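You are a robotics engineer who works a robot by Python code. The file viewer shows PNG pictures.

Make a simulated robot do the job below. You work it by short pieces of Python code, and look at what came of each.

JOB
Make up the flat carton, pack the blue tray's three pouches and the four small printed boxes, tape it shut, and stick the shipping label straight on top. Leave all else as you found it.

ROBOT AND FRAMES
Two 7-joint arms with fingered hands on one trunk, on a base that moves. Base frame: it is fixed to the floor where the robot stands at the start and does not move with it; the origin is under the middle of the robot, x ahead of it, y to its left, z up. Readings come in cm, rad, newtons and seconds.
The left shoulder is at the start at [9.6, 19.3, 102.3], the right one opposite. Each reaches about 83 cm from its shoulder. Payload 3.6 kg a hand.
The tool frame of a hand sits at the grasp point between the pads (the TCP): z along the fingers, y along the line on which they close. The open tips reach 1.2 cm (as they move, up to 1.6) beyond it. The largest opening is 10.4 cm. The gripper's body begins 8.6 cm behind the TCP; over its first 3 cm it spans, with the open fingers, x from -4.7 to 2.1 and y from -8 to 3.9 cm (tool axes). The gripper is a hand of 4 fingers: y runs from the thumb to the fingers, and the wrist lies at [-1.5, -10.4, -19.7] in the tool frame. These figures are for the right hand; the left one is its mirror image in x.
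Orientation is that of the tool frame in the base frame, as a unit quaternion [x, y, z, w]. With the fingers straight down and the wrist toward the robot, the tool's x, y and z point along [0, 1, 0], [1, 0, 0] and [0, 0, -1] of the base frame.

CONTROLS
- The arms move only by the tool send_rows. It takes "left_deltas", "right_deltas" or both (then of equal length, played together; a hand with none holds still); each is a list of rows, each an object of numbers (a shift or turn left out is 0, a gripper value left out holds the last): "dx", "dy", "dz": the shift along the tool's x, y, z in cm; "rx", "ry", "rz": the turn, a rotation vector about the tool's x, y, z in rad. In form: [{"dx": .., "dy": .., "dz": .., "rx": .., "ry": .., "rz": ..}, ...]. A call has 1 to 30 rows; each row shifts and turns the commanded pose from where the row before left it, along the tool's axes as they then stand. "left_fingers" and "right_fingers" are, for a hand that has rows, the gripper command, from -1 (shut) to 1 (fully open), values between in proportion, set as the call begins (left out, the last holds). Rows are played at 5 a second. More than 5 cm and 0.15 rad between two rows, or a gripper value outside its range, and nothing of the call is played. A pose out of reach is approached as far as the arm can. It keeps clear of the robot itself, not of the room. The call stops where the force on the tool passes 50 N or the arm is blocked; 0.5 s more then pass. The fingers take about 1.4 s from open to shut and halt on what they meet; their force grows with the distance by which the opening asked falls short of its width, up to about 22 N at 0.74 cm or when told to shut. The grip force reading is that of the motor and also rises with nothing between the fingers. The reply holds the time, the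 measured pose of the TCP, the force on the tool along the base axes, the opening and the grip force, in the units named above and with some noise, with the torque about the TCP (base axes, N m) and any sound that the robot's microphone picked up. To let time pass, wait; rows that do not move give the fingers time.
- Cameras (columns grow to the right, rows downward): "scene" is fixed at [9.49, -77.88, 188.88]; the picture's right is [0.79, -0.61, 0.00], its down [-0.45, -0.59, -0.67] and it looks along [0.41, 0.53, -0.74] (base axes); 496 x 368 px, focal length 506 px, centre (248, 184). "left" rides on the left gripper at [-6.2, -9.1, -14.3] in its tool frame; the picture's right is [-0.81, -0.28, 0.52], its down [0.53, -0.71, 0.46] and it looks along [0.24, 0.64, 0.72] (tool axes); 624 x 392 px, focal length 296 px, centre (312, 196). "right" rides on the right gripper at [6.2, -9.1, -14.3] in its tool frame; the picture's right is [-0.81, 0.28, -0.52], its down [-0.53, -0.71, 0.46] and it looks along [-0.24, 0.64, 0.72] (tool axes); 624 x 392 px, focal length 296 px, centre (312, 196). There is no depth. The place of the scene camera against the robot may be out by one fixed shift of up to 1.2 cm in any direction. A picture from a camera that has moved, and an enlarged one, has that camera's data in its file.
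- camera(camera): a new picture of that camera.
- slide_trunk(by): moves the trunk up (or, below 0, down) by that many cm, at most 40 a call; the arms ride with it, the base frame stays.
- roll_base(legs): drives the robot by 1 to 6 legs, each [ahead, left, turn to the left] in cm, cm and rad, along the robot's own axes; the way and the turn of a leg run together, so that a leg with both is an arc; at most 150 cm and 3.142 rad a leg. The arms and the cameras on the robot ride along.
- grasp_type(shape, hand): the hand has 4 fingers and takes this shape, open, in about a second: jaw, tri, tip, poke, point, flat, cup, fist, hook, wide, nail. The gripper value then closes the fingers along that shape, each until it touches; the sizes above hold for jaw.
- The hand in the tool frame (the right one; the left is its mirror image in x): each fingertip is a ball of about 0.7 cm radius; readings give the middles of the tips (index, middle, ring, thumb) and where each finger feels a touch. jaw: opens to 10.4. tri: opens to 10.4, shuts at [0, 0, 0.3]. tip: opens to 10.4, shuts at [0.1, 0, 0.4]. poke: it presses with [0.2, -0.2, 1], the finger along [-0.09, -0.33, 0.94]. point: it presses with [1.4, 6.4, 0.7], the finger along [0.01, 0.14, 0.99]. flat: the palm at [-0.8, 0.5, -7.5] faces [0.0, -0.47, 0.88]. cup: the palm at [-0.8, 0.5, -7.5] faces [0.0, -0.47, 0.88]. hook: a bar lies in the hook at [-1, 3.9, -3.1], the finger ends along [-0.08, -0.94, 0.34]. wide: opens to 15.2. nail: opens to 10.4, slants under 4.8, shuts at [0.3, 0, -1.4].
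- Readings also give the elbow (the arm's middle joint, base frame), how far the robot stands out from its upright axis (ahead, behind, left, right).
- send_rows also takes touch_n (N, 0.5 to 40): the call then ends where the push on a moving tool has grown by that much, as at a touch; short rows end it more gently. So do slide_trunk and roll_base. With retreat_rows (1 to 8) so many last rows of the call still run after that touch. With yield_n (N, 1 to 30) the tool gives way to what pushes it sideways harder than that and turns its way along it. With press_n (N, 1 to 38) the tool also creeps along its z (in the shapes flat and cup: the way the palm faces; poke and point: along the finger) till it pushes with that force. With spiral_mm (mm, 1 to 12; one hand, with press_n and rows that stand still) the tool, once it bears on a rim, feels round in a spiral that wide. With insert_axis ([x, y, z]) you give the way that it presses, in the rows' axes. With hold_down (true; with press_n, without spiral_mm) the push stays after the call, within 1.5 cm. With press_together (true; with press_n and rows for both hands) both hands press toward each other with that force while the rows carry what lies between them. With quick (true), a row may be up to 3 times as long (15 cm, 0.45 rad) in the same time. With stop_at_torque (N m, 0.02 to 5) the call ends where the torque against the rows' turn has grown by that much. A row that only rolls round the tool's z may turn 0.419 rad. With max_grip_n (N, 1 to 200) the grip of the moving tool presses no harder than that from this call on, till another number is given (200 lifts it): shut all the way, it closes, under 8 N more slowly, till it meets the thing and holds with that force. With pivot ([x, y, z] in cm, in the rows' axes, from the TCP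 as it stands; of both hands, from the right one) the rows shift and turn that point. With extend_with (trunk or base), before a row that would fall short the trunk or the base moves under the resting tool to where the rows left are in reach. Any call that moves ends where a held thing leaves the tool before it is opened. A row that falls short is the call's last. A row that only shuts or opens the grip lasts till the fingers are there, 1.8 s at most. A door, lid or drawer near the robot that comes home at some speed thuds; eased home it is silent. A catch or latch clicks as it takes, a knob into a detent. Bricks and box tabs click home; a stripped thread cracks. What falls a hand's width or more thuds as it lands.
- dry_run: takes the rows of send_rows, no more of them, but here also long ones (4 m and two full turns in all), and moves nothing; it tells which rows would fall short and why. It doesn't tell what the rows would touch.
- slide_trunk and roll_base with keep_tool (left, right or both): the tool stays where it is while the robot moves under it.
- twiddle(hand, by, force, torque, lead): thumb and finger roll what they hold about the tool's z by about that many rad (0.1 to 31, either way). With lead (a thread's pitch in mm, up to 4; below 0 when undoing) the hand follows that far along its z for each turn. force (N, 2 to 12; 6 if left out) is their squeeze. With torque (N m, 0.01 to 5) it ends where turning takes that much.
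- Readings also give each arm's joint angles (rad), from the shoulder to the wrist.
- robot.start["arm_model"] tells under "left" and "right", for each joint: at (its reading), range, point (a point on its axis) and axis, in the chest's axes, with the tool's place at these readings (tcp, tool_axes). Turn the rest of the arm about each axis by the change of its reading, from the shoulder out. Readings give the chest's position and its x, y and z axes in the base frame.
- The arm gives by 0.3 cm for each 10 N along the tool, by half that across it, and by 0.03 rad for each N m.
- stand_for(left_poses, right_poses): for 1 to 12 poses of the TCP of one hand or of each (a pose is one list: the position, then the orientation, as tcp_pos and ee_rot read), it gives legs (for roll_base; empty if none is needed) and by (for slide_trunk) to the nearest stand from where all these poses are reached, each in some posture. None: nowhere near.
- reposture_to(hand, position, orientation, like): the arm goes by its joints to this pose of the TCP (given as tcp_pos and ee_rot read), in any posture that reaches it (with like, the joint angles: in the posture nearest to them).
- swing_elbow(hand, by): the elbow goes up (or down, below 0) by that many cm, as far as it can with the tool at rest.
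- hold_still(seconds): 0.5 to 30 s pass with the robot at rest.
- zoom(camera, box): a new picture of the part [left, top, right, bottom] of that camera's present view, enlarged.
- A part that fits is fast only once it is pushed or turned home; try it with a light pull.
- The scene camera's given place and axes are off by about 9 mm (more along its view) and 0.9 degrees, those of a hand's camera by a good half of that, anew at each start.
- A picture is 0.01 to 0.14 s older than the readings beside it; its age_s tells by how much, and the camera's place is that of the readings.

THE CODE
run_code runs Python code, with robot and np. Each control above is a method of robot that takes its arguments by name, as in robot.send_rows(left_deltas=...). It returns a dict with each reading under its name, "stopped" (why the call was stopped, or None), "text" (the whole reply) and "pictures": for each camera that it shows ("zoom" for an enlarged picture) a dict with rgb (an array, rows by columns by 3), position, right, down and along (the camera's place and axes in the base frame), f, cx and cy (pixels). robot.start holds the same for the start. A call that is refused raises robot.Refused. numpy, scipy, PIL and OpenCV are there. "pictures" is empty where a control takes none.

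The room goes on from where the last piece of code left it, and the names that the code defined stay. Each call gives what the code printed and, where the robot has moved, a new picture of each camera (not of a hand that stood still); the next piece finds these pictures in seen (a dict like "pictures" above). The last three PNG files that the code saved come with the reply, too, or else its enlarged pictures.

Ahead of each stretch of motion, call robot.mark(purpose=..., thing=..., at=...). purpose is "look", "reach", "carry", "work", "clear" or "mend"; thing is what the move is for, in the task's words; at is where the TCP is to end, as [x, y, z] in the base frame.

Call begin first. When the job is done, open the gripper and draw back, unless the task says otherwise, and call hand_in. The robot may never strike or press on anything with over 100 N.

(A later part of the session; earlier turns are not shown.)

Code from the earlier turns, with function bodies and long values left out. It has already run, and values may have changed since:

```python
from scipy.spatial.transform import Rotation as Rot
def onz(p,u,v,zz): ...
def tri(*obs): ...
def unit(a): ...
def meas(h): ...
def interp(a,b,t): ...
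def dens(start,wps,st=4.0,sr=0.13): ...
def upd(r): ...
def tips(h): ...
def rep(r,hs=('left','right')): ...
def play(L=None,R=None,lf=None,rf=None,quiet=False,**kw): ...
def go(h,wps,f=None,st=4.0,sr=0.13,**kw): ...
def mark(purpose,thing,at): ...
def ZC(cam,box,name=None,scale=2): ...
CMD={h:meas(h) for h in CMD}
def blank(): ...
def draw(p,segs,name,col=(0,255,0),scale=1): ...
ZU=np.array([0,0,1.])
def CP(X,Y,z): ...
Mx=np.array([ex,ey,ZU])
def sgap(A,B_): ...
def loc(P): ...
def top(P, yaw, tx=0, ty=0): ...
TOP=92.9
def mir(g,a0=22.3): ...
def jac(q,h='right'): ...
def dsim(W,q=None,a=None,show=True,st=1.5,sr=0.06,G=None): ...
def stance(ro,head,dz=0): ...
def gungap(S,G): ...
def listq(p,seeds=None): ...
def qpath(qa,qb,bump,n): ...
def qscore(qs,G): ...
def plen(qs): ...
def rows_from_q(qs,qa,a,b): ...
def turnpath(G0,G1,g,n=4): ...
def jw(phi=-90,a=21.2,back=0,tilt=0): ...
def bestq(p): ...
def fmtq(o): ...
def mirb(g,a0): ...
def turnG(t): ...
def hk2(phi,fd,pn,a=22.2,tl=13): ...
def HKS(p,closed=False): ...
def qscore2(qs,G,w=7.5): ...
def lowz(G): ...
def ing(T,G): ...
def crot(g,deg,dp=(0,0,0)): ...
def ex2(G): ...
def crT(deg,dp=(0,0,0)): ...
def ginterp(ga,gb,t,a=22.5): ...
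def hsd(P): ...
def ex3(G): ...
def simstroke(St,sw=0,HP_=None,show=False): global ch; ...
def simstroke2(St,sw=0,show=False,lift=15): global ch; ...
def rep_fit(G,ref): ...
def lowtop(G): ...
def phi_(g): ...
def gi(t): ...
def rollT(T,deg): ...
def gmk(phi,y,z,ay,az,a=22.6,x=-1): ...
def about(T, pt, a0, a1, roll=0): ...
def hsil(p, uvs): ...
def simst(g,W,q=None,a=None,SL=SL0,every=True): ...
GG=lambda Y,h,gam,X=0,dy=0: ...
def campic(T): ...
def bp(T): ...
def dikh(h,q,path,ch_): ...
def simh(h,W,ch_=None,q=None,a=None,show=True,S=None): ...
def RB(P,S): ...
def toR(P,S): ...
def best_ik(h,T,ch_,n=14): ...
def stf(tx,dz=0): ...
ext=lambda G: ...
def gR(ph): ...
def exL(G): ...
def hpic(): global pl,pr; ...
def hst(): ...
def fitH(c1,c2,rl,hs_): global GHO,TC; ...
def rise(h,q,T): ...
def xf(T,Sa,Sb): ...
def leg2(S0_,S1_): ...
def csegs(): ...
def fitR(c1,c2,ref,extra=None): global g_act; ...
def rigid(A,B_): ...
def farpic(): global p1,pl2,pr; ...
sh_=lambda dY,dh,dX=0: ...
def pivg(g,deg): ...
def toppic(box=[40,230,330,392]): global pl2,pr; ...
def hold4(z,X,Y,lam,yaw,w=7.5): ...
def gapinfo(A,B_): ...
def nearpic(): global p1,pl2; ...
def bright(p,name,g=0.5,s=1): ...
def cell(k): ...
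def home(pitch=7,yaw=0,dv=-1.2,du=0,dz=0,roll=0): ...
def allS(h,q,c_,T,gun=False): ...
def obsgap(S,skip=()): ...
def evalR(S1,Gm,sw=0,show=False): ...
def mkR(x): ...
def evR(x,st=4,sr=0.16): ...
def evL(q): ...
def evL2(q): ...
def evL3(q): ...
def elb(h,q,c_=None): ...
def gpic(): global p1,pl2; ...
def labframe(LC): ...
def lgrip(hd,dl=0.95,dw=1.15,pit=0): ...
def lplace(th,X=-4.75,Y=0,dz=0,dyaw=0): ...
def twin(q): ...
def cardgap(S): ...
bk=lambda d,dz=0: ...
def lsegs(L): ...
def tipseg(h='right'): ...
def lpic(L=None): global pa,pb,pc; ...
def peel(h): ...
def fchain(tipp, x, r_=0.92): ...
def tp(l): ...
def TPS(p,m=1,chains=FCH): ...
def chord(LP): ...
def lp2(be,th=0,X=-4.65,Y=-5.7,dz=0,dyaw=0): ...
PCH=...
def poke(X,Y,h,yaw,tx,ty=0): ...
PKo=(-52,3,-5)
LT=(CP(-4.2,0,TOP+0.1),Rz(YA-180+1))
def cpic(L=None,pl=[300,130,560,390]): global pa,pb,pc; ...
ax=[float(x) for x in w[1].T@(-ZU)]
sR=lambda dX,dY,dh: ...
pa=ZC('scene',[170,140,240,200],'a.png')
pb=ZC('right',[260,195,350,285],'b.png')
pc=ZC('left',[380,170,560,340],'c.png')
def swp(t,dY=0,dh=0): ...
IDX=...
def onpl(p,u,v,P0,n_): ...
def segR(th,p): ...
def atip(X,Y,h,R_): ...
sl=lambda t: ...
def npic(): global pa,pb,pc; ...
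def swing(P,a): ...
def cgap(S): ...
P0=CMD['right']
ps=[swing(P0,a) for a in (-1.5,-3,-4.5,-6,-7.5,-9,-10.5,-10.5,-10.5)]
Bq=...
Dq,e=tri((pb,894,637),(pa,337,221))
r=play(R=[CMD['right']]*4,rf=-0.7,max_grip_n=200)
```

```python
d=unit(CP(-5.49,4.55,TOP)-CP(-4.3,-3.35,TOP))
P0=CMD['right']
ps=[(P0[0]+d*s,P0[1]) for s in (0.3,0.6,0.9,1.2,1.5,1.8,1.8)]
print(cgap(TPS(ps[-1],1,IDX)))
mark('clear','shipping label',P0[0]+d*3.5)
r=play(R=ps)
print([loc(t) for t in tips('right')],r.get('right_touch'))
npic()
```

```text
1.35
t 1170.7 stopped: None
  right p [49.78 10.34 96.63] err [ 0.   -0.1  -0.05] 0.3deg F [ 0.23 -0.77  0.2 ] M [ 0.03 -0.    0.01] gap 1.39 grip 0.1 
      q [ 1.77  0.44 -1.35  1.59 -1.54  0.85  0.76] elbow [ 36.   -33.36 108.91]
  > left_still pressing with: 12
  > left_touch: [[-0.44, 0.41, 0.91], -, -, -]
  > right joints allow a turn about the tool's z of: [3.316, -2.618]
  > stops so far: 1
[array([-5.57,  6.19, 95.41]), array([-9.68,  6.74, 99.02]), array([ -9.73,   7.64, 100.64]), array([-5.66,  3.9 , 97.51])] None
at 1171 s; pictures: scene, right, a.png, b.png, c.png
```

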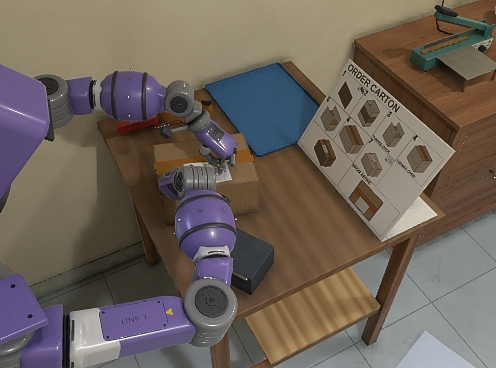

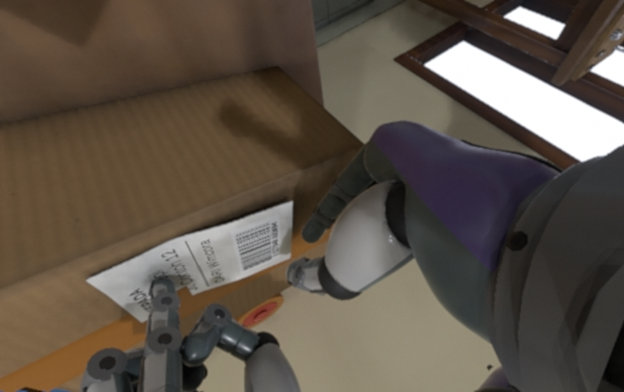

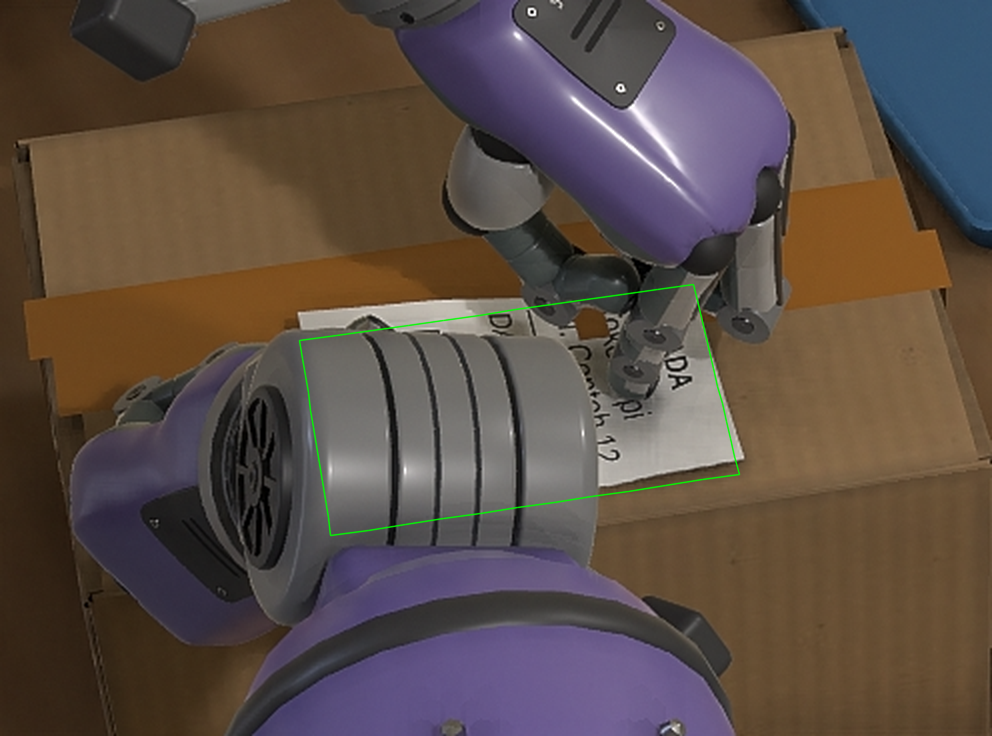

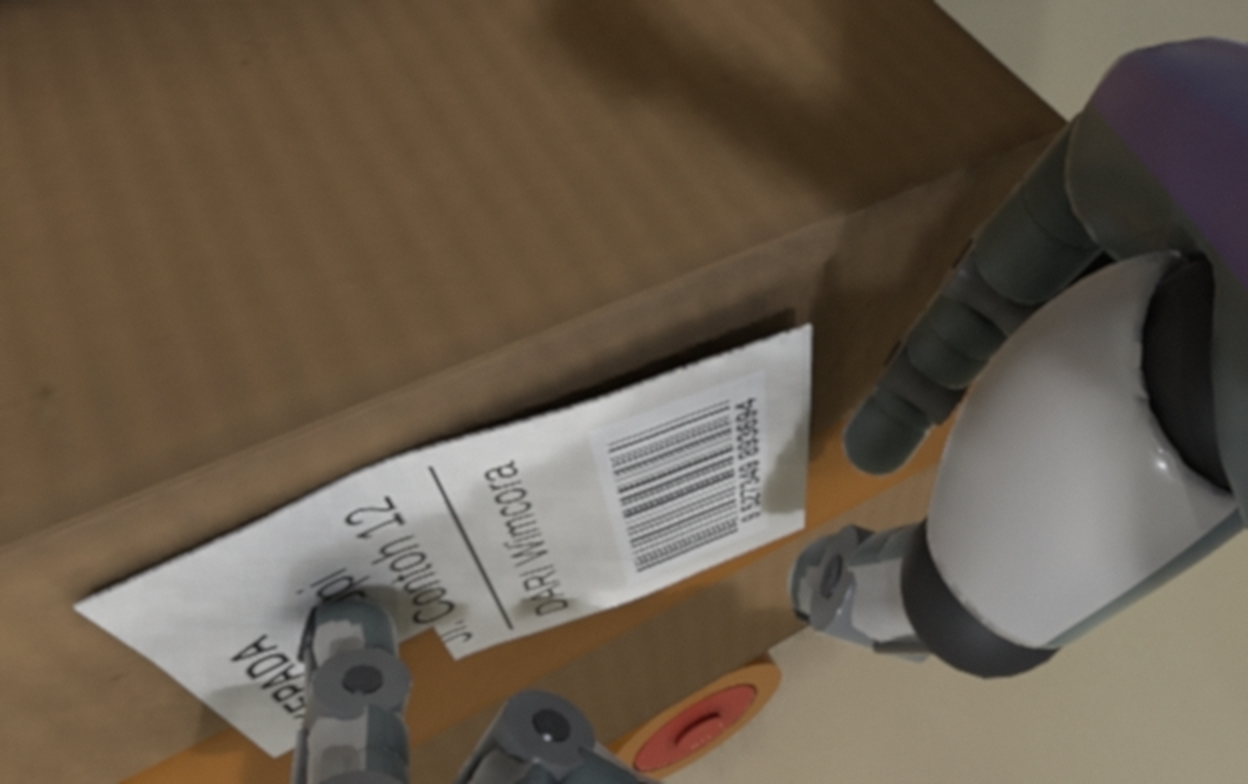

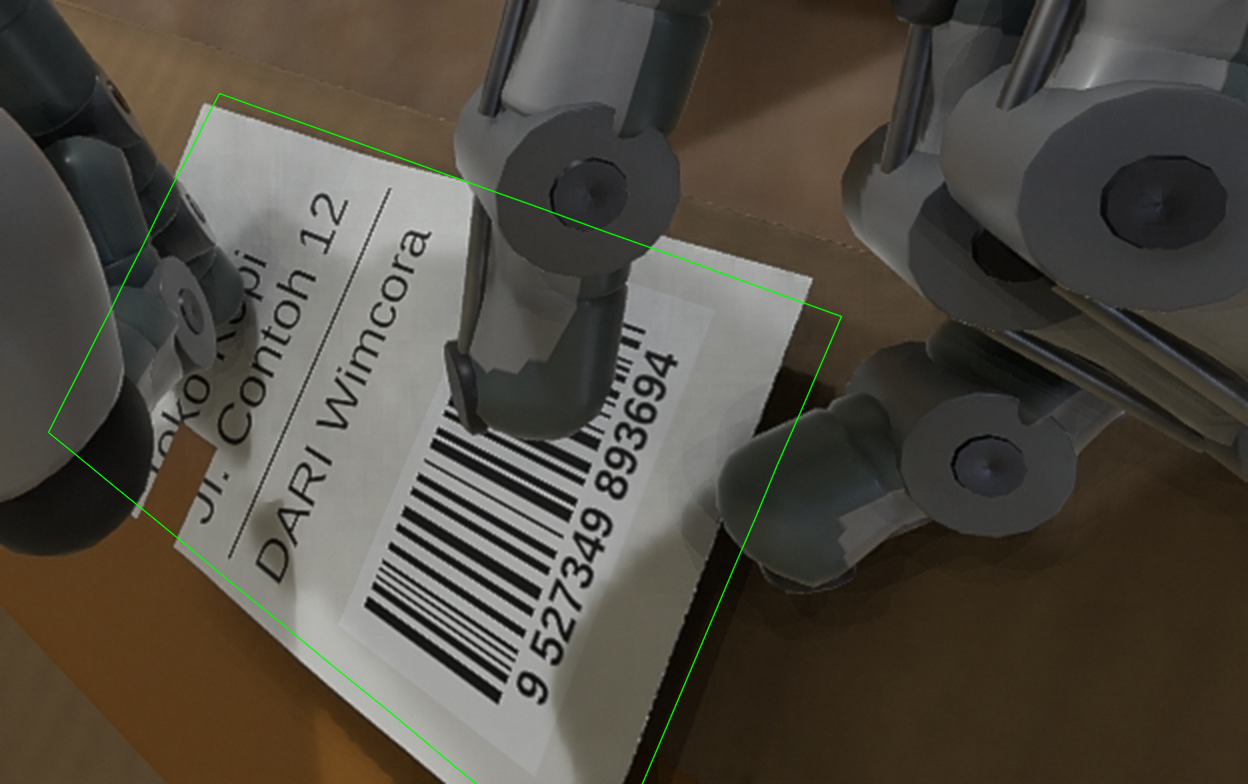

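```python
Cq,e=tri((pb,812,323),(pc,812,278));print('C',loc(Cq),e)
Dq,e=tri((pb,803,525),(pa,299,312));print('D',loc(Dq),e)
Bq,e=tri((pb,75,607),(pc,202,103),(pa,744,459));print('B',loc(Bq),e)
SL=TPS(meas('left'),-1,PCH)
R0=CMD['right'][1];print((Mx@R0).round(2))
ct=np.array([0.14,-0.2,0.33])
def rpose(X,Y,h,R_): return (CP(X,Y,TOP+h+0.72)-R_@ct,R_)
res=[]
for yaw in range(90,271,10):
  for tx in range(-30,41,10):
    for ty in range(-60,61,10):
        R_=top((0,0,0),yaw,tx,ty)[1]
        if R_[2,2]>-0.6: continue
        g=min(sgap(TPS(rpose(X,Y,0,R_)),SL) for X,Y in((-7,4.8),(-4,4.8),(-0.9,4.8),(-0.9,1.7),(-4,1.7),(-7,1.7)))
        res.append((round(np.degrees(Rot.from_matrix(R0.T@R_).magnitude())),g,yaw,tx,ty,round(R_[2,2],2)))
res=[x for x in res if x[1]>0.5];res.sort();print(res[:30])
```

```text
C [-8.19  5.39 94.18] [0.01, 0.01]
D [-0.61  5.71 94.21] [0.06, 0.06]
B [-7.53 -5.93 93.19] [0.04, 0.05, 0.05]
[[-0.44 -0.    0.9 ]
 [-0.58  0.77 -0.28]
 [-0.69 -0.64 -0.34]]
[(56, 0.7, 130, 0, 50, np.float64(-0.64)), (62, 1.1, 120, 0, 50, np.float64(-0.64)), (70, 0.9, 110, 0, 50, np.float64(-0.64)), (75, 0.7, 110, -10, 50, np.float64(-0.63)), (82, 1.0, 100, -10, 50, np.float64(-0.63)), (87, 0.6, 100, -20, 50, np.float64(-0.6)), (90, 1.1, 90, -10, 50, np.float64(-0.63)), (94, 0.9, 90, -20, 50, np.float64(-0.6)), (112, 0.6, 230, -20, -30, np.float64(-0.81)), (112, 0.8, 240, -10, -40, np.float64(-0.75)), (113, 1.2, 260, 0, -50, np.float64(-0.64)), (114, 0.8, 250, -10, -40, np.float64(-0.75)), (115, 1.1, 210, -10, -50, np.float64(-0.63)), (115, 1.2, 240, -20, -30, np.float64(-0.81)), (115, 1.6, 220, -10, -50, np.float64(-0.63)), (116, 1.0, 220, -20, -40, np.float64(-0.72)), (116, 1.5, 270, 0, -50, np.float64(-0.64)), (116, 2.1, 230, -10, -50, np.float64(-0.63)), (117, 1.1,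 260, -10, -40, np.float64(-0.75)), (117, 1.6, 230, -20, -40, np.float64(-0.72)), (117, 2.2, 240, -10, -50, np.float64(-0.63)), (118, 1.5, 250, -20, -30, np.float64(-0.81)), (119, 2.2, 250, -10, -50, np.float64(-0.63)), (120, 1.0, 230, -30, -30, np.float64(-0.75)), (120, 2.1, 240, -20, -40, np.float64(-0.72)), (121, 1.2, 210, -20, -50, np.float64(-0.6)), (121, 1.3, 270, -10, -40, np.float64(-0.75)), (122, 1.2, 260, -20, -30, np.float64(-0.81)), (122, 1.7, 220, -20, -50, np.float64(-0.6)), (122, 2.0, 260, -10, -50, np.float64(-0.63))]
at 1171 s; pictures: none, as the robot has not moved
```

```python
def rp2(X,Y,h,R_):
    S=TPS((np.zeros(3),R_));tipc=np.array([[0.28,0.3,0.45],[0,-0.7,0.2]])@R_.T
    k=np.argmin(tipc[:,2]);return (CP(X,Y,TOP+h+0.72)-tipc[k],R_)
def others(P):
    S=TPS(P);m=S[:,3]>0.8;return cgap(S[m])
res=[]
for yaw in range(120,221,10):
  for tx in range(-40,41,10):
    for ty in range(30,71,5):
        R_=top((0,0,0),yaw,tx,ty)[1]
        P=rp2(-6.9,4.6,0,R_);o=others(P)
        if o<0.25: continue
        g=min(sgap(TPS(rp2(X,Y,0,R_)),SL) for X,Y in((-7,4.8),(-4,4.8),(-7,1.7),(-4,1.7)))
        g2=[sgap(TPS(P),TPS(poke(X,Y,0,*PKo),-1,PCH)) for X,Y in((-7,-5),(-7,-2),(-4,1.7),(-0.9,1.7),(-0.9,4.8))]
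        res.append((round(np.degrees(Rot.from_matrix(R0.T@R_).magnitude())),g,o,yaw,tx,ty,g2))
res=[x for x in res if x[1]>0.8];res.sort()
for x in res[:25]:print(x)
```

```text
at 1171 s; pictures: none, as the robot has not moved
```

```python
res=[]
for yaw in range(120,221,10):
  for tx in range(-40,41,10):
    for ty in range(30,71,5):
        R_=top((0,0,0),yaw,tx,ty)[1]
        P=rp2(-6.9,4.6,0,R_);o=others(P)
        if o<0.1: continue
        g=[sgap(TPS(rp2(X,Y,0,R_)),SL) for X,Y in((-7,4.8),(-4,4.8),(-7,1.7),(-4,1.7))]
        g2=[sgap(TPS(P),TPS(poke(X,Y,0,*PKo),-1,PCH)) for X,Y in((-7,-5),(-7,-2),(-4,1.7),(-0.9,1.7),(-0.9,4.8))]
        res.append((round(np.degrees(Rot.from_matrix(R0.T@R_).magnitude())),o,yaw,tx,ty,g,g2))
res.sort()
for x in res[:40]:print(x)
print(len(res))
```

```text
(37, 0.1, 170, 10, 40, [3.8, 1.5, 2.5, 0.3], [1.5, 1.2, 1.1, 3.8, 2.9])
(37, 0.1, 180, 10, 40, [3.0, 0.3, 2.1, -0.6], [0.9, 0.5, 0.8, 3.4, 2.8])
(39, 0.1, 160, 10, 40, [3.5, 1.7, 2.7, 0.6], [1.3, 1.5, 1.4, 4.0, 3.0])
(40, 0.1, 190, 10, 40, [1.7, -0.9, 1.1, -1.7], [-0.5, -0.6, 0.5, 3.0, 2.6])
(40, 0.14, 170, 10, 35, [3.2, 0.7, 2.3, 0.1], [0.6, 0.7, 1.1, 3.6, 2.6])
(40, 0.14, 180, 10, 35, [2.4, -0.4, 1.6, -1.0], [0.3, -0.3, 0.7, 3.3, 2.5])
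(42, 0.11, 170, 0, 50, [4.1, 1.3, 2.4, 0.3], [2.0, 1.3, 1.2, 3.9, 3.3])
(42, 0.14, 160, 10, 35, [2.9, 0.8, 2.3, 0.3], [0.3, 1.4, 1.4, 3.9, 2.5])
(42, 0.14, 190, 10, 35, [1.3, -1.5, 0.6, -2.1], [-1.0, -1.2, 0.4, 3.0, 2.5])
(43, 0.1, 150, 10, 40, [3.2, 1.2, 2.7, 0.7], [1.1, 1.8, 1.7, 4.3, 3.0])
(43, 0.11, 160, 0, 50, [4.6, 2.7, 2.8, 0.6], [3.1, 1.8, 1.5, 4.2, 3.4])
(43, 0.17, 170, 10, 30, [2.2, -0.0, 1.9, -0.5], [-0.3, -0.2, 1.0, 3.5, 2.2])
(43, 0.17, 180, 10, 30, [1.7, -1.0, 1.1, -1.2], [-0.3, -1.0, 0.6, 3.2, 2.2])
(44, 0.11, 180, 0, 50, [2.5, -0.3, 2.0, -0.5], [0.2, 0.0, 0.9, 3.6, 3.0])
(44, 0.15, 160, 0, 45, [4.0, 2.3, 2.7, 0.2], [2.5, 1.5, 1.4, 4.1, 3.0])
(44, 0.15, 170, 0, 45, [3.4, 0.8, 2.3, -0.0], [1.6, 0.7, 1.1, 3.8, 2.8])
(44, 0.17, 190, 10, 30, [0.6, -2.0, 0.2, -2.1], [-1.3, -1.9, 0.1, 2.7, 2.2])
(45, 0.1, 200, 10, 40, [0.5, -2.1, 0.0, -2.7], [-1.9, -1.7, -0.1, 2.6, 2.3])
(45, 0.11, 150, 0, 50, [4.5, 2.9, 3.1, 0.9], [3.0, 2.2, 1.8, 4.4, 3.6])
(45, 0.15, 180, 0, 45, [1.9, -0.7, 1.7, -1.0], [-0.1, -0.5, 0.8, 3.4, 2.6])
(46, 0.14, 200, 10, 35, [0.1, -2.7, -0.5, -3.1], [-2.2, -2.1, -0.3, 2.3, 2.2])
(46, 0.17, 160, 10, 30, [2.0, 0.0, 1.8, 0.1], [-0.6, 0.7, 1.2, 3.7, 2.1])
(46, 0.2, 170, 0, 40, [2.8, 0.3, 2.1, -0.4], [1.2, 0.3, 1.0, 3.7, 2.4])
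(46, 0.2, 180, 0, 40, [1.4, -0.9, 1.1, -1.4], [-0.3, -0.8, 0.6, 3.3, 2.2])
(47, 0.11, 190, 0, 50, [0.9, -1.8, 1.2, -1.7], [-1.5, -1.1, 0.5, 3.2, 2.7])
(47, 0.14, 150, 10, 35, [2.6, 0.4, 2.2, 0.3], [0.1, 1.2, 1.6, 4.1, 2.5])
(47, 0.15, 150, 0, 45, [3.7, 2.3, 2.9, 0.4], [2.4, 1.8, 1.7, 4.3, 3.2])
(47, 0.2, 160, 0, 40, [3.3, 1.8, 2.3, -0.2], [1.9, 1.2, 1.4, 3.9, 2.5])
(48, 0.15, 190, 0, 45, [0.4, -2.0, 0.7, -2.2], [-1.6, -1.4, 0.4, 3.0, 2.3])
(48, 0.17, 200, 10, 30, [-0.5, -3.0, -0.8, -2.8], [-2.3, -2.7, -0.7, 2.0, 2.0])
(48, 0.24, 170, 0, 35, [2.2, -0.2, 1.5, -0.7], [0.3, -0.1, 0.9, 3.3, 1.9])
(48, 0.24, 180, 0, 35, [1.0, -1.4, 0.6, -1.8], [-1.2, -0.9, 0.3, 3.2, 1.8])
(49, 0.1, 140, 10, 40, [2.9, 0.8, 2.7, 0.7], [0.9, 1.4, 1.8, 4.3, 2.9])
(49, 0.2, 190, 0, 40, [0.0, -1.9, 0.1, -2.5], [-1.8, -1.5, 0.2, 2.9, 2.0])
(50, 0.1, 160, -10, 60, [4.8, 2.9, 2.8, 1.2], [4.2, 2.1, 1.7, 4.3, 3.6])
(50, 0.11, 140, 0, 50, [4.2, 2.7, 3.4, 1.1], [3.0, 2.4, 2.0, 4.5, 3.6])
(50, 0.17, 150, 10, 30, [1.7, -0.4, 1.8, 0.1], [-0.8, 0.5, 1.1, 3.7, 2.0])
(50, 0.2, 150, 0, 40, [3.1, 1.8, 2.4, 0.0], [1.8, 1.4, 1.6, 4.1, 2.7])
(50, 0.24, 160, 0, 35, [2.7, 1.1, 1.8, -0.5], [1.3, 0.9, 1.3, 3.5, 2.1])
(51, 0.1, 170, -10, 60, [4.5, 2.2, 2.4, 0.8], [2.7, 1.7, 1.4, 4.0, 3.4])
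174
at 1171 s; pictures: none, as the robot has not moved
```

```python
Rp=top((0,0,0),153,0,52)[1]
def rp(X,Y,h): return (CP(X,Y,TOP+h+0.72)-Rp@ct,Rp)
W1=[interp(CMD['right'],rp(-6.7,5.0,3.0),0.5),rp(-6.7,4.4,2.2),rp(-6.7,4.4,0.6)]
for p in dens(CMD['right'],W1,1.0,0.12): print(loc(p[0]),cgap(TPS(p)),sgap(TPS(p),SL))
simh('right',W1+[rp(-6.7,1.7,0),rp(-4,4.6,0)]);blank()
```

```text
[-5.96  5.28 96.71] 2.01 3.4
[-6.09  5.27 96.74] 2.21 3.5
[-6.21  5.27 96.77] 2.35 3.5
[-6.34  5.26 96.8 ] 2.45 3.6
[-6.46  5.1  96.64] 2.36 3.6
[-6.59  4.94 96.47] 2.27 3.6
[-6.71  4.78 96.3 ] 2.17 3.4
[-6.84  4.62 96.13] 2.02 3.2
[-6.84  4.62 95.33] 1.22 3.7
[-6.84  4.62 94.53] 0.42 4.3
   right [50. 10. 97.] [ 1.7  0.4 -1.3  1.5 -1.3  0.9  0.9] e0.0 m0.81 (16.4, 'label') elb [ 36. -33. 108.]
   right [50.  9. 96.] [ 1.7  0.4 -1.2  1.3 -1.1  1.   1. ] e0.0 m0.77 (14.6, 'label') elb [ 35. -32. 107.]
   right [50.  9. 95.] [ 1.7  0.4 -1.2  1.3 -1.1  1.   0.9] e0.0 m0.76 (13.5, 'label') elb [ 35. -31. 106.]
   right [53.  8. 94.] [ 1.7  0.3 -1.2  1.1 -1.1  1.1  0.8] e0.0 m0.73 (13.1, 'label') elb [ 35. -30. 107.]
   right [51. 12. 94.] [ 1.7  0.3 -1.2  1.2 -1.1  1.   0.9] e0.0 m0.67 (13.0, 'label') elb [ 35. -28. 107.]
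at 1171 s; pictures: x.png
```

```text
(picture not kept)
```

```python
axr=list((Rp.T@(-ZU)).round(4))
mark('work','shipping label',rp(-6.7,4.4,0)[0])
r=go('right',W1[:2],f=-1,st=1.5,sr=0.13,max_grip_n=12,quiet=True)
r=go('right',[rp(-6.7,4.4,1.4),rp(-6.7,4.4,0.5)],st=0.5,quiet=True)
r=upd(robot.send_rows(right_deltas=[{}]*10,press_n=9,hold_down=True,insert_axis=axr));rep(r,['right'])
print([loc(t) for t in tips('right')])
npic()
```

```text
t 1176.2 stopped: None
  right p [50.01  9.29 94.29] err [-0.09  0.01 -0.14] 0.8deg F [-0.07  1.61  9.3 ] M [ 0.05 -0.01  0.04] gap 0.02 grip 12.3 
      q [ 1.66  0.36 -1.2   1.27 -1.1   1.02  0.91] elbow [ 35.23 -31.45 106.11]
  > left_mean force: [-3.13, 2.65, 12.39]
  > left_still pressing with: 12
  > left_touch: [[-0.5, 0.41, 1.08], -, -, -]
  > right_mean force: [-0.07, 0.99, 8.05]
  > right_still pressing with: 9
  > right joints allow a turn about the tool's z of: [4.887, -3.316]
  > stops so far: 1
[array([-6.68,  4.91, 93.86]), array([-10.95,   5.15,  98.63]), array([-10.55,   4.8 , 100.2 ]), array([-6.58,  4.37, 94.47])]
at 1176 s; pictures: scene, right, a.png, b.png, c.png
```

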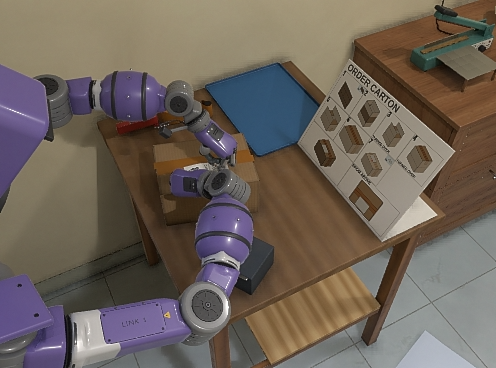

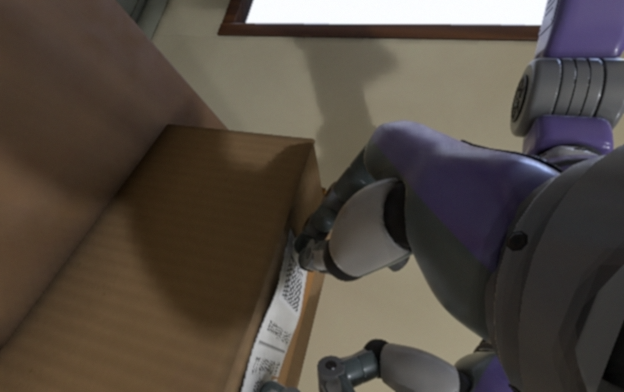

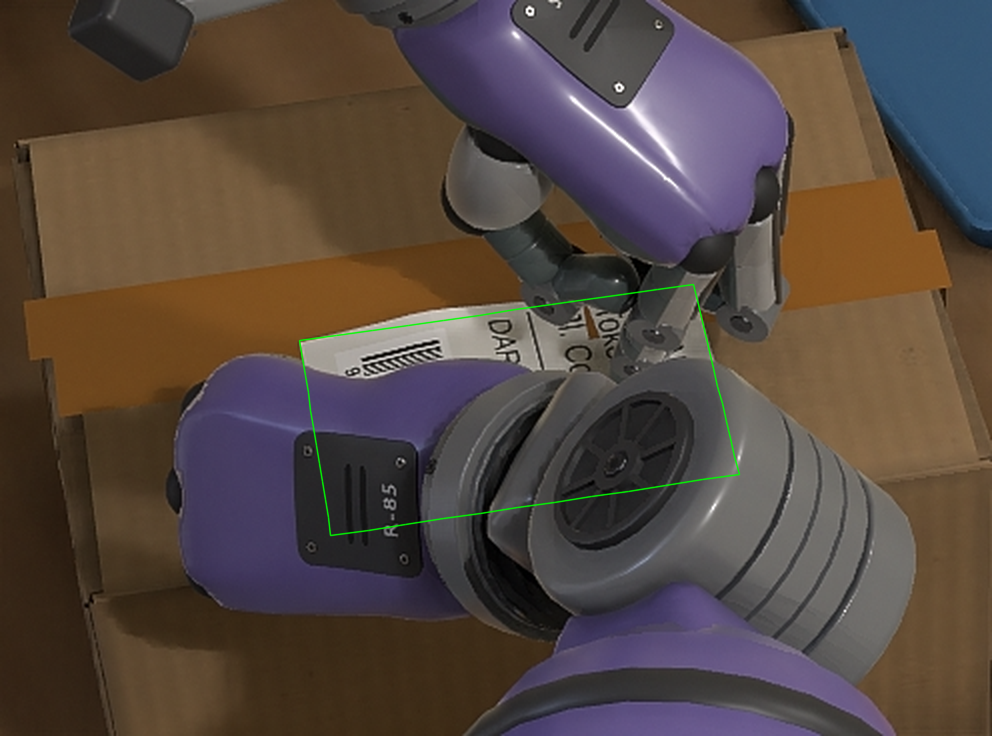

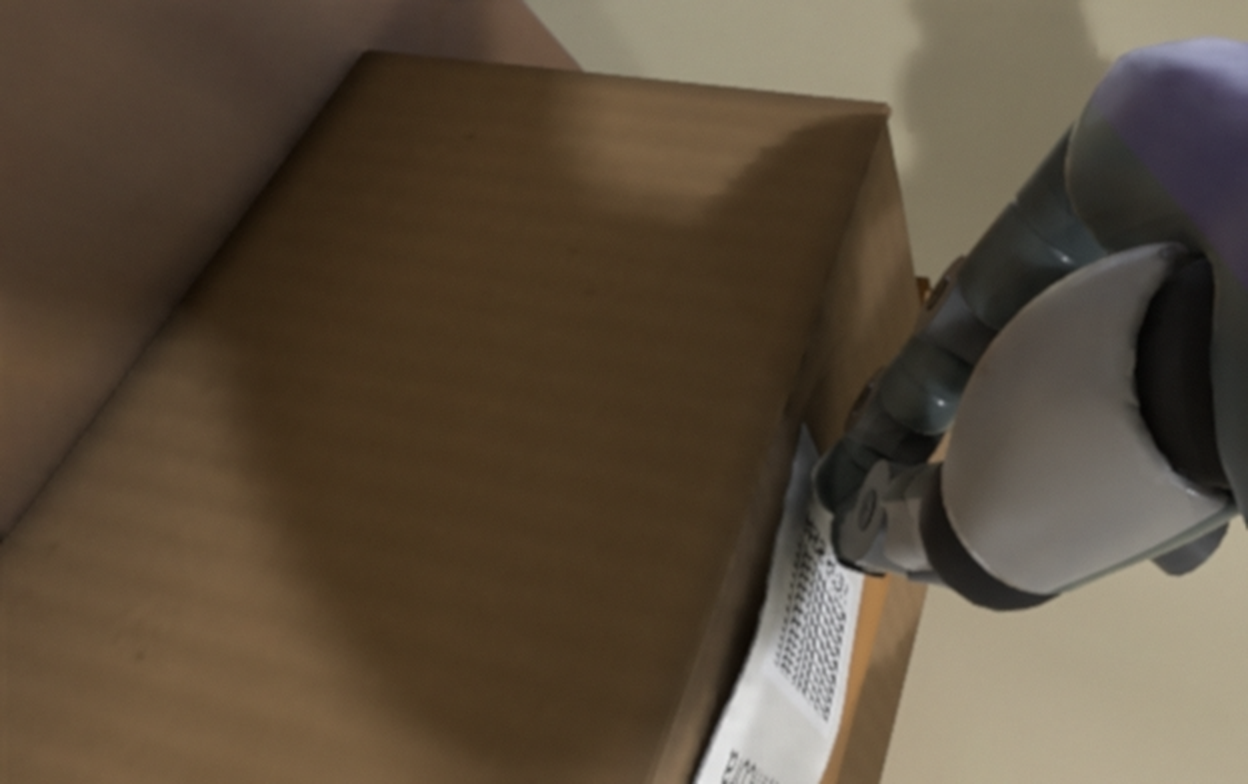

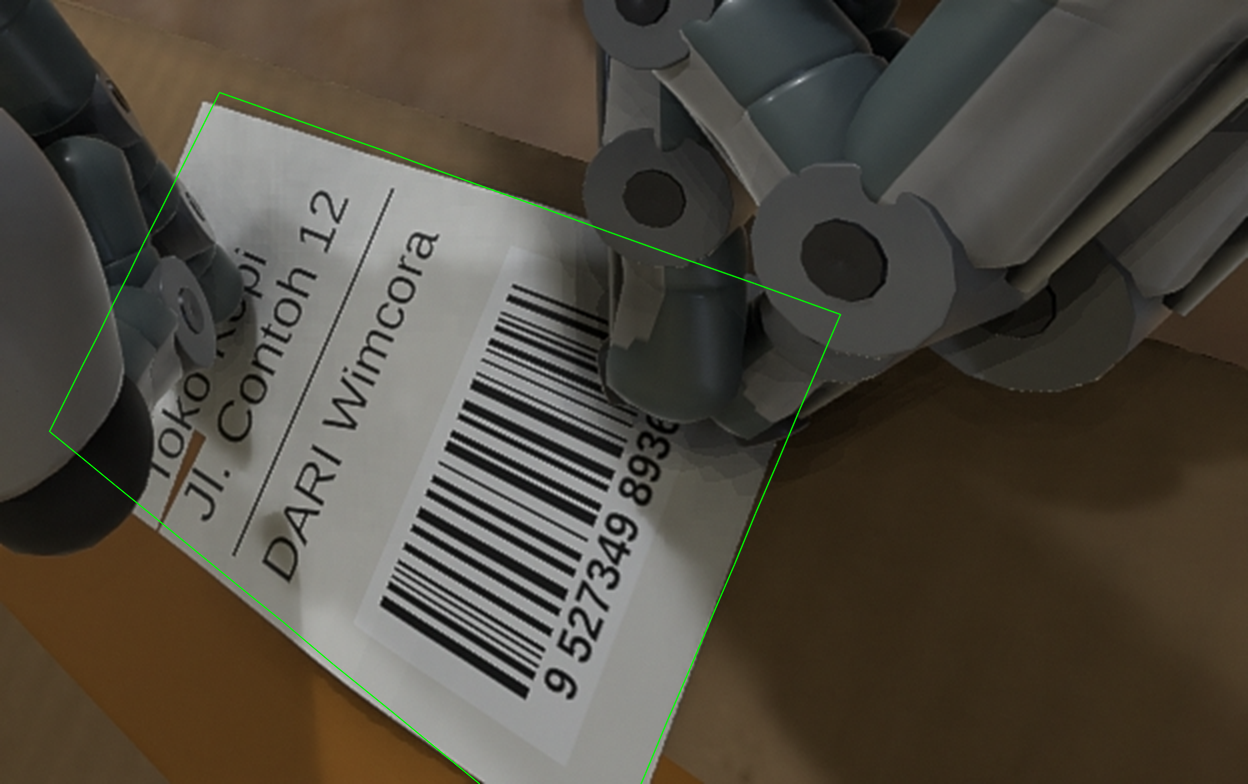

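```python
RL=poke(0,0,0,*PKo)[1]
CMD['left']=(meas('left')[0],RL)
mark('work','shipping label',poke(-4,0.8,0,*PKo)[0])
p0=CMD['left'][0]
r=play(L=[(p0+ZU*0.6,RL),(p0+ZU*1.3,RL),(p0+ZU*2.0,RL),(p0+ZU*2.0,RL)])
CMD['left']=(meas('left')[0],RL)
print([loc(t) for t in tips('left')][0])
def npic():
    global pa,pb,pc
    pa=ZC('scene',[160,130,250,210],'a.png');draw(pa,lsegs(LT),'a.png');pb=ZC('right',[180,190,380,392],'b.png');pc=ZC('left',[280,140,580,392],'c.png');draw(pc,lsegs(LT),'c.png')
npic()
```

```text
t 1177.8 stopped: None
  left p [58.8   9.25 95.31] err [ 0.19 -0.1  -0.74] 0.1deg F [0.16 1.45 0.8 ] M [ 0.01  0.03 -0.05] gap 0.01 grip 0.0 
      q [ 2.11  0.46 -1.71  1.09 -1.24  0.93  2.55] elbow [ 25.42  26.   117.7 ]
  > right_still pressing with: 9
  > left joints allow a turn about the tool's z of: [0.524, -0.175]
  > stops so far: 1
[-4.38 -3.66 94.97]
at 1178 s; pictures: scene, left, a.png, b.png, c.png
```

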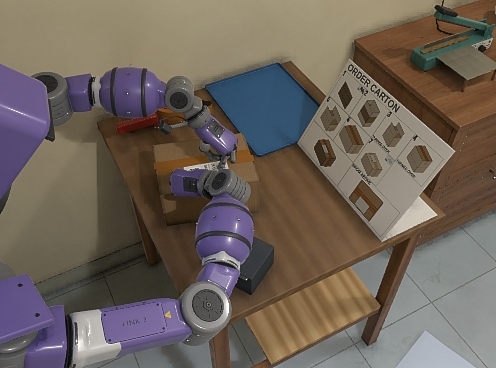

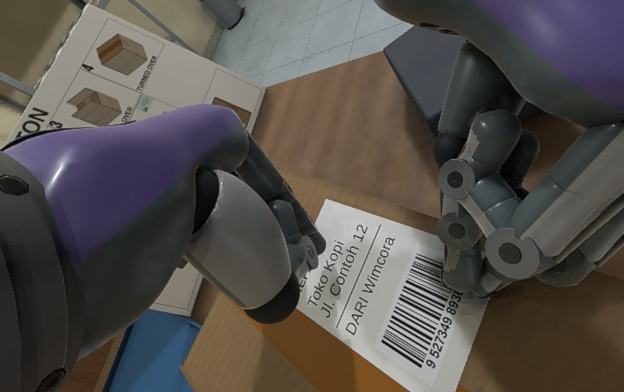

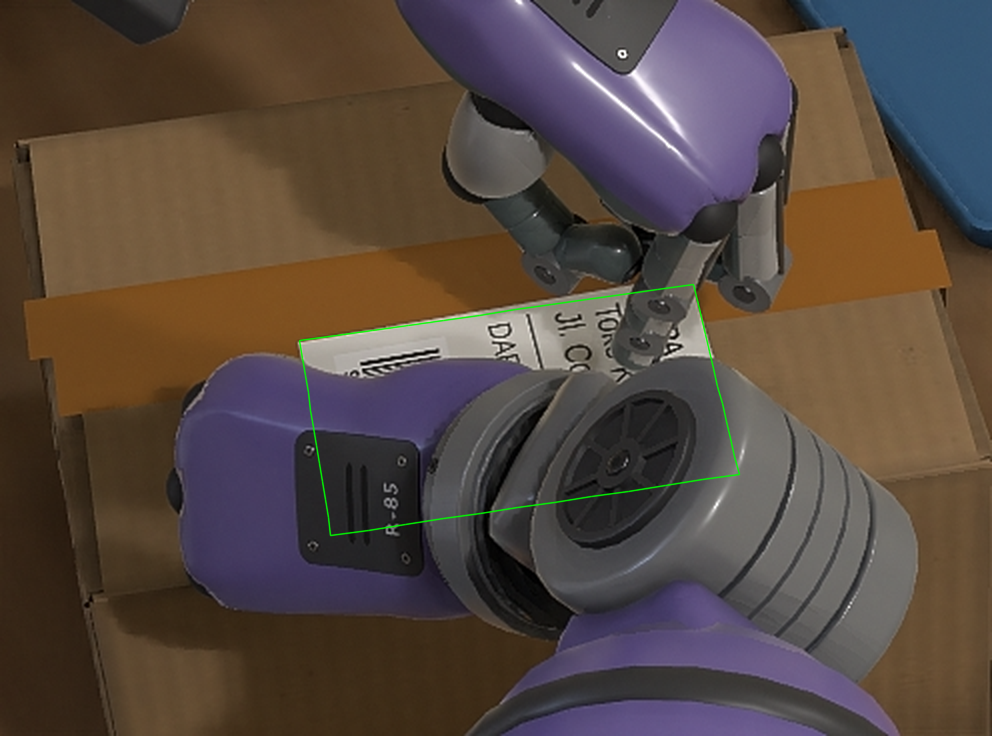

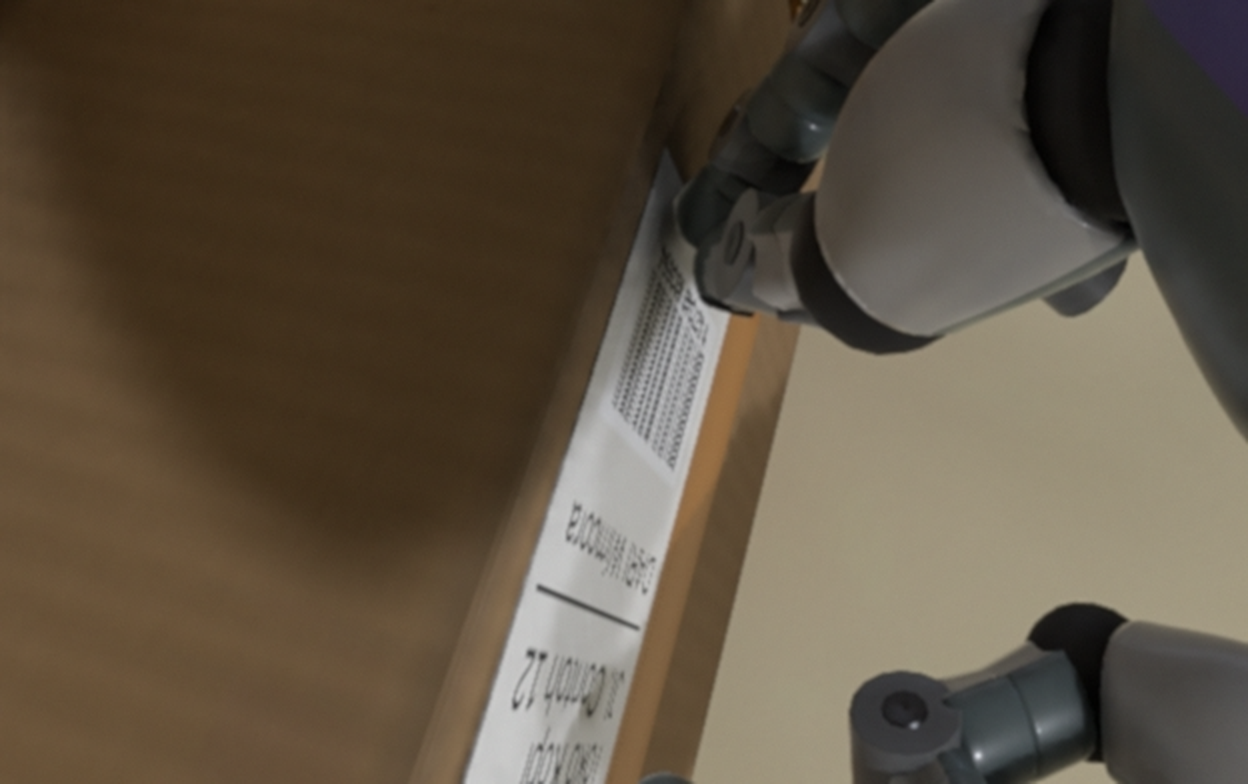

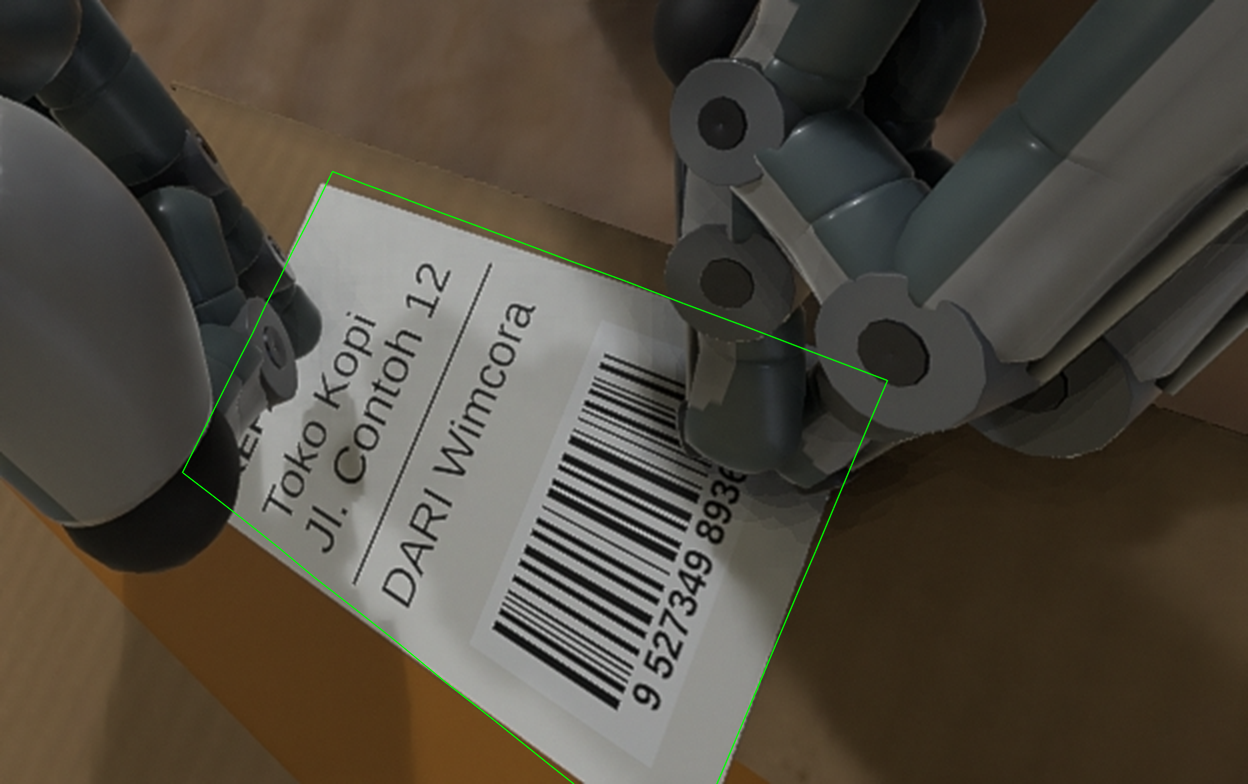

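```python
SR=TPS(meas('right'))
PTS=[(-3.9,-0.2),(-3.6,1.7),(-3.2,4.8),(-0.9,4.9),(-0.8,1.7),(-0.7,-2.1),(-0.6,-5.1),(-3.8,-5.2),(-7,-5.3),(-7,-2.1),(-7,0),(-6.5,1.5)]
for X,Y in PTS: print((X,Y),sgap(SR,TPS(poke(X,Y,0,*PKo),-1,PCH)))
simh('left',[poke(X,Y,0,*PKo) for X,Y in PTS]);blank()
print('B',loc(onz(pc,321,184,TOP+.15)),'edge',loc(onz(pc,667,298,TOP+.15)),'L',loc(onz(pc,229,520,TOP+.15)),loc(onz(pc,568,783,TOP+.15)))
```

```text
(-3.9, -0.2) 3.2
(-3.6, 1.7) 2.0
(-3.2, 4.8) 1.2
(-0.9, 4.9) 3.2
(-0.8, 1.7) 4.3
(-0.7, -2.1) 6.7
(-0.6, -5.1) 7.5
(-3.8, -5.2) 5.0
(-7, -5.3) 3.2
(-7, -2.1) 2.1
(-7, 0) 0.9
(-6.5, 1.5) 0.3
   left [56. 11. 94.] [ 2.1  0.6 -1.7  1.3 -1.3  0.9  2.6] e0.0 m0.38 (16.5, 'carton') elb [ 23.  29. 118.]
   left [54. 12. 94.] [ 2.1  0.6 -1.7  1.4 -1.3  0.9  2.7] e0.0 m0.35 (16.5, 'carton') elb [ 22.  31. 118.]
   left [51. 13. 94.] [ 2.1  0.8 -1.8  1.5 -1.3  0.8  2.7] e0.0 m0.30 (16.5, 'carton') elb [ 20.  33. 118.]
   left [52. 15. 94.] [ 2.1  0.8 -1.8  1.4 -1.3  0.9  2.6] e0.0 m0.35 (16.5, 'carton') elb [ 19.  33. 118.]
   left [55. 14. 94.] [ 2.1  0.7 -1.7  1.3 -1.3  0.9  2.5] e0.0 m0.42 (16.5, 'carton') elb [ 22.  31. 117.]
   left [59. 13. 94.] [ 2.1  0.5 -1.7  1.  -1.2  0.9  2.4] e0.0 m0.49 (16.3, 'carton') elb [ 25.  27. 117.]
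   left [61. 12. 94.] [ 2.1  0.4 -1.7  0.8 -1.2  1.   2.3] e0.0 m0.60 (15.9, 'carton') elb [ 27.  24. 116.]
   left [61.  9. 94.] [ 2.1  0.4 -1.7  0.9 -1.2  0.9  2.5] e0.0 m0.55 (16.0, 'carton') elb [ 27.  24. 117.]
   left [60.  6. 94.] [ 2.1  0.4 -1.7  1.  -1.2  0.9  2.6] e0.0 m0.42 (16.2, 'carton') elb [ 27.  24. 117.]
   left [57.  7. 94.] [ 2.1  0.5 -1.8  1.2 -1.3  0.9  2.7] e0.0 m0.32 (16.4, 'carton') elb [ 25.  27. 118.]
   left [55.  8. 94.] [ 2.1  0.6 -1.8  1.4 -1.3  0.8  2.7] e0.0 m0.26 (16.5, 'carton') elb [ 24.  29. 118.]
   left [53.  9. 94.] [ 2.2  0.6 -1.8  1.4 -1.3  0.8  2.8] e0.0 m0.24 (16.5, 'carton') elb [ 22.  30. 119.]
B [-7.51 -5.84 93.05] edge [-8.01  2.27 93.05] L [-0.16 -3.86 93.05] [-0.44  4.03 93.05]
at 1178 s; pictures: x.png
```

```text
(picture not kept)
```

```python
mark('work','shipping label',poke(-3.9,-0.2,0,*PKo)[0])
r=go('left',[poke(-4.1,-1.5,1.2,*PKo),poke(-3.9,-0.2,0.9,*PKo),poke(-3.9,-0.2,0.3,*PKo)],st=1.5,quiet=True)
r=upd(robot.send_rows(left_deltas=[{}]*8,press_n=12,hold_down=True,insert_axis=ax));rep(r,['left'])
print([loc(t) for t in tips('left')][0])
npic()
```

```text
t 1180.8 stopped: None
  left p [55.84 10.73 94.1 ] err [ 0.07 -0.01 -0.16] 0.6deg F [ 1.22  0.61 13.1 ] M [-0.03  0.01 -0.01] gap 0.01 grip 0.1 
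      q [ 2.1   0.58 -1.73  1.28 -1.29  0.87  2.62] elbow [ 23.27  29.22 117.55]
  > left_mean force: [1.11, -0.63, 10.59]
  > left_still pressing with: 12
  > left_touch: [[-0.49, 0.14, 0.98], -, -, -]
  > right_mean force: [-1.22, 1.85, 8.67]
  > right_still pressing with: 9
  > left joints allow a turn about the tool's z of: [0.698, -0.175]
  > stops so far: 1
[-3.75 -0.15 93.75]
at 1181 s; pictures: scene, left, a.png, b.png, c.png
```

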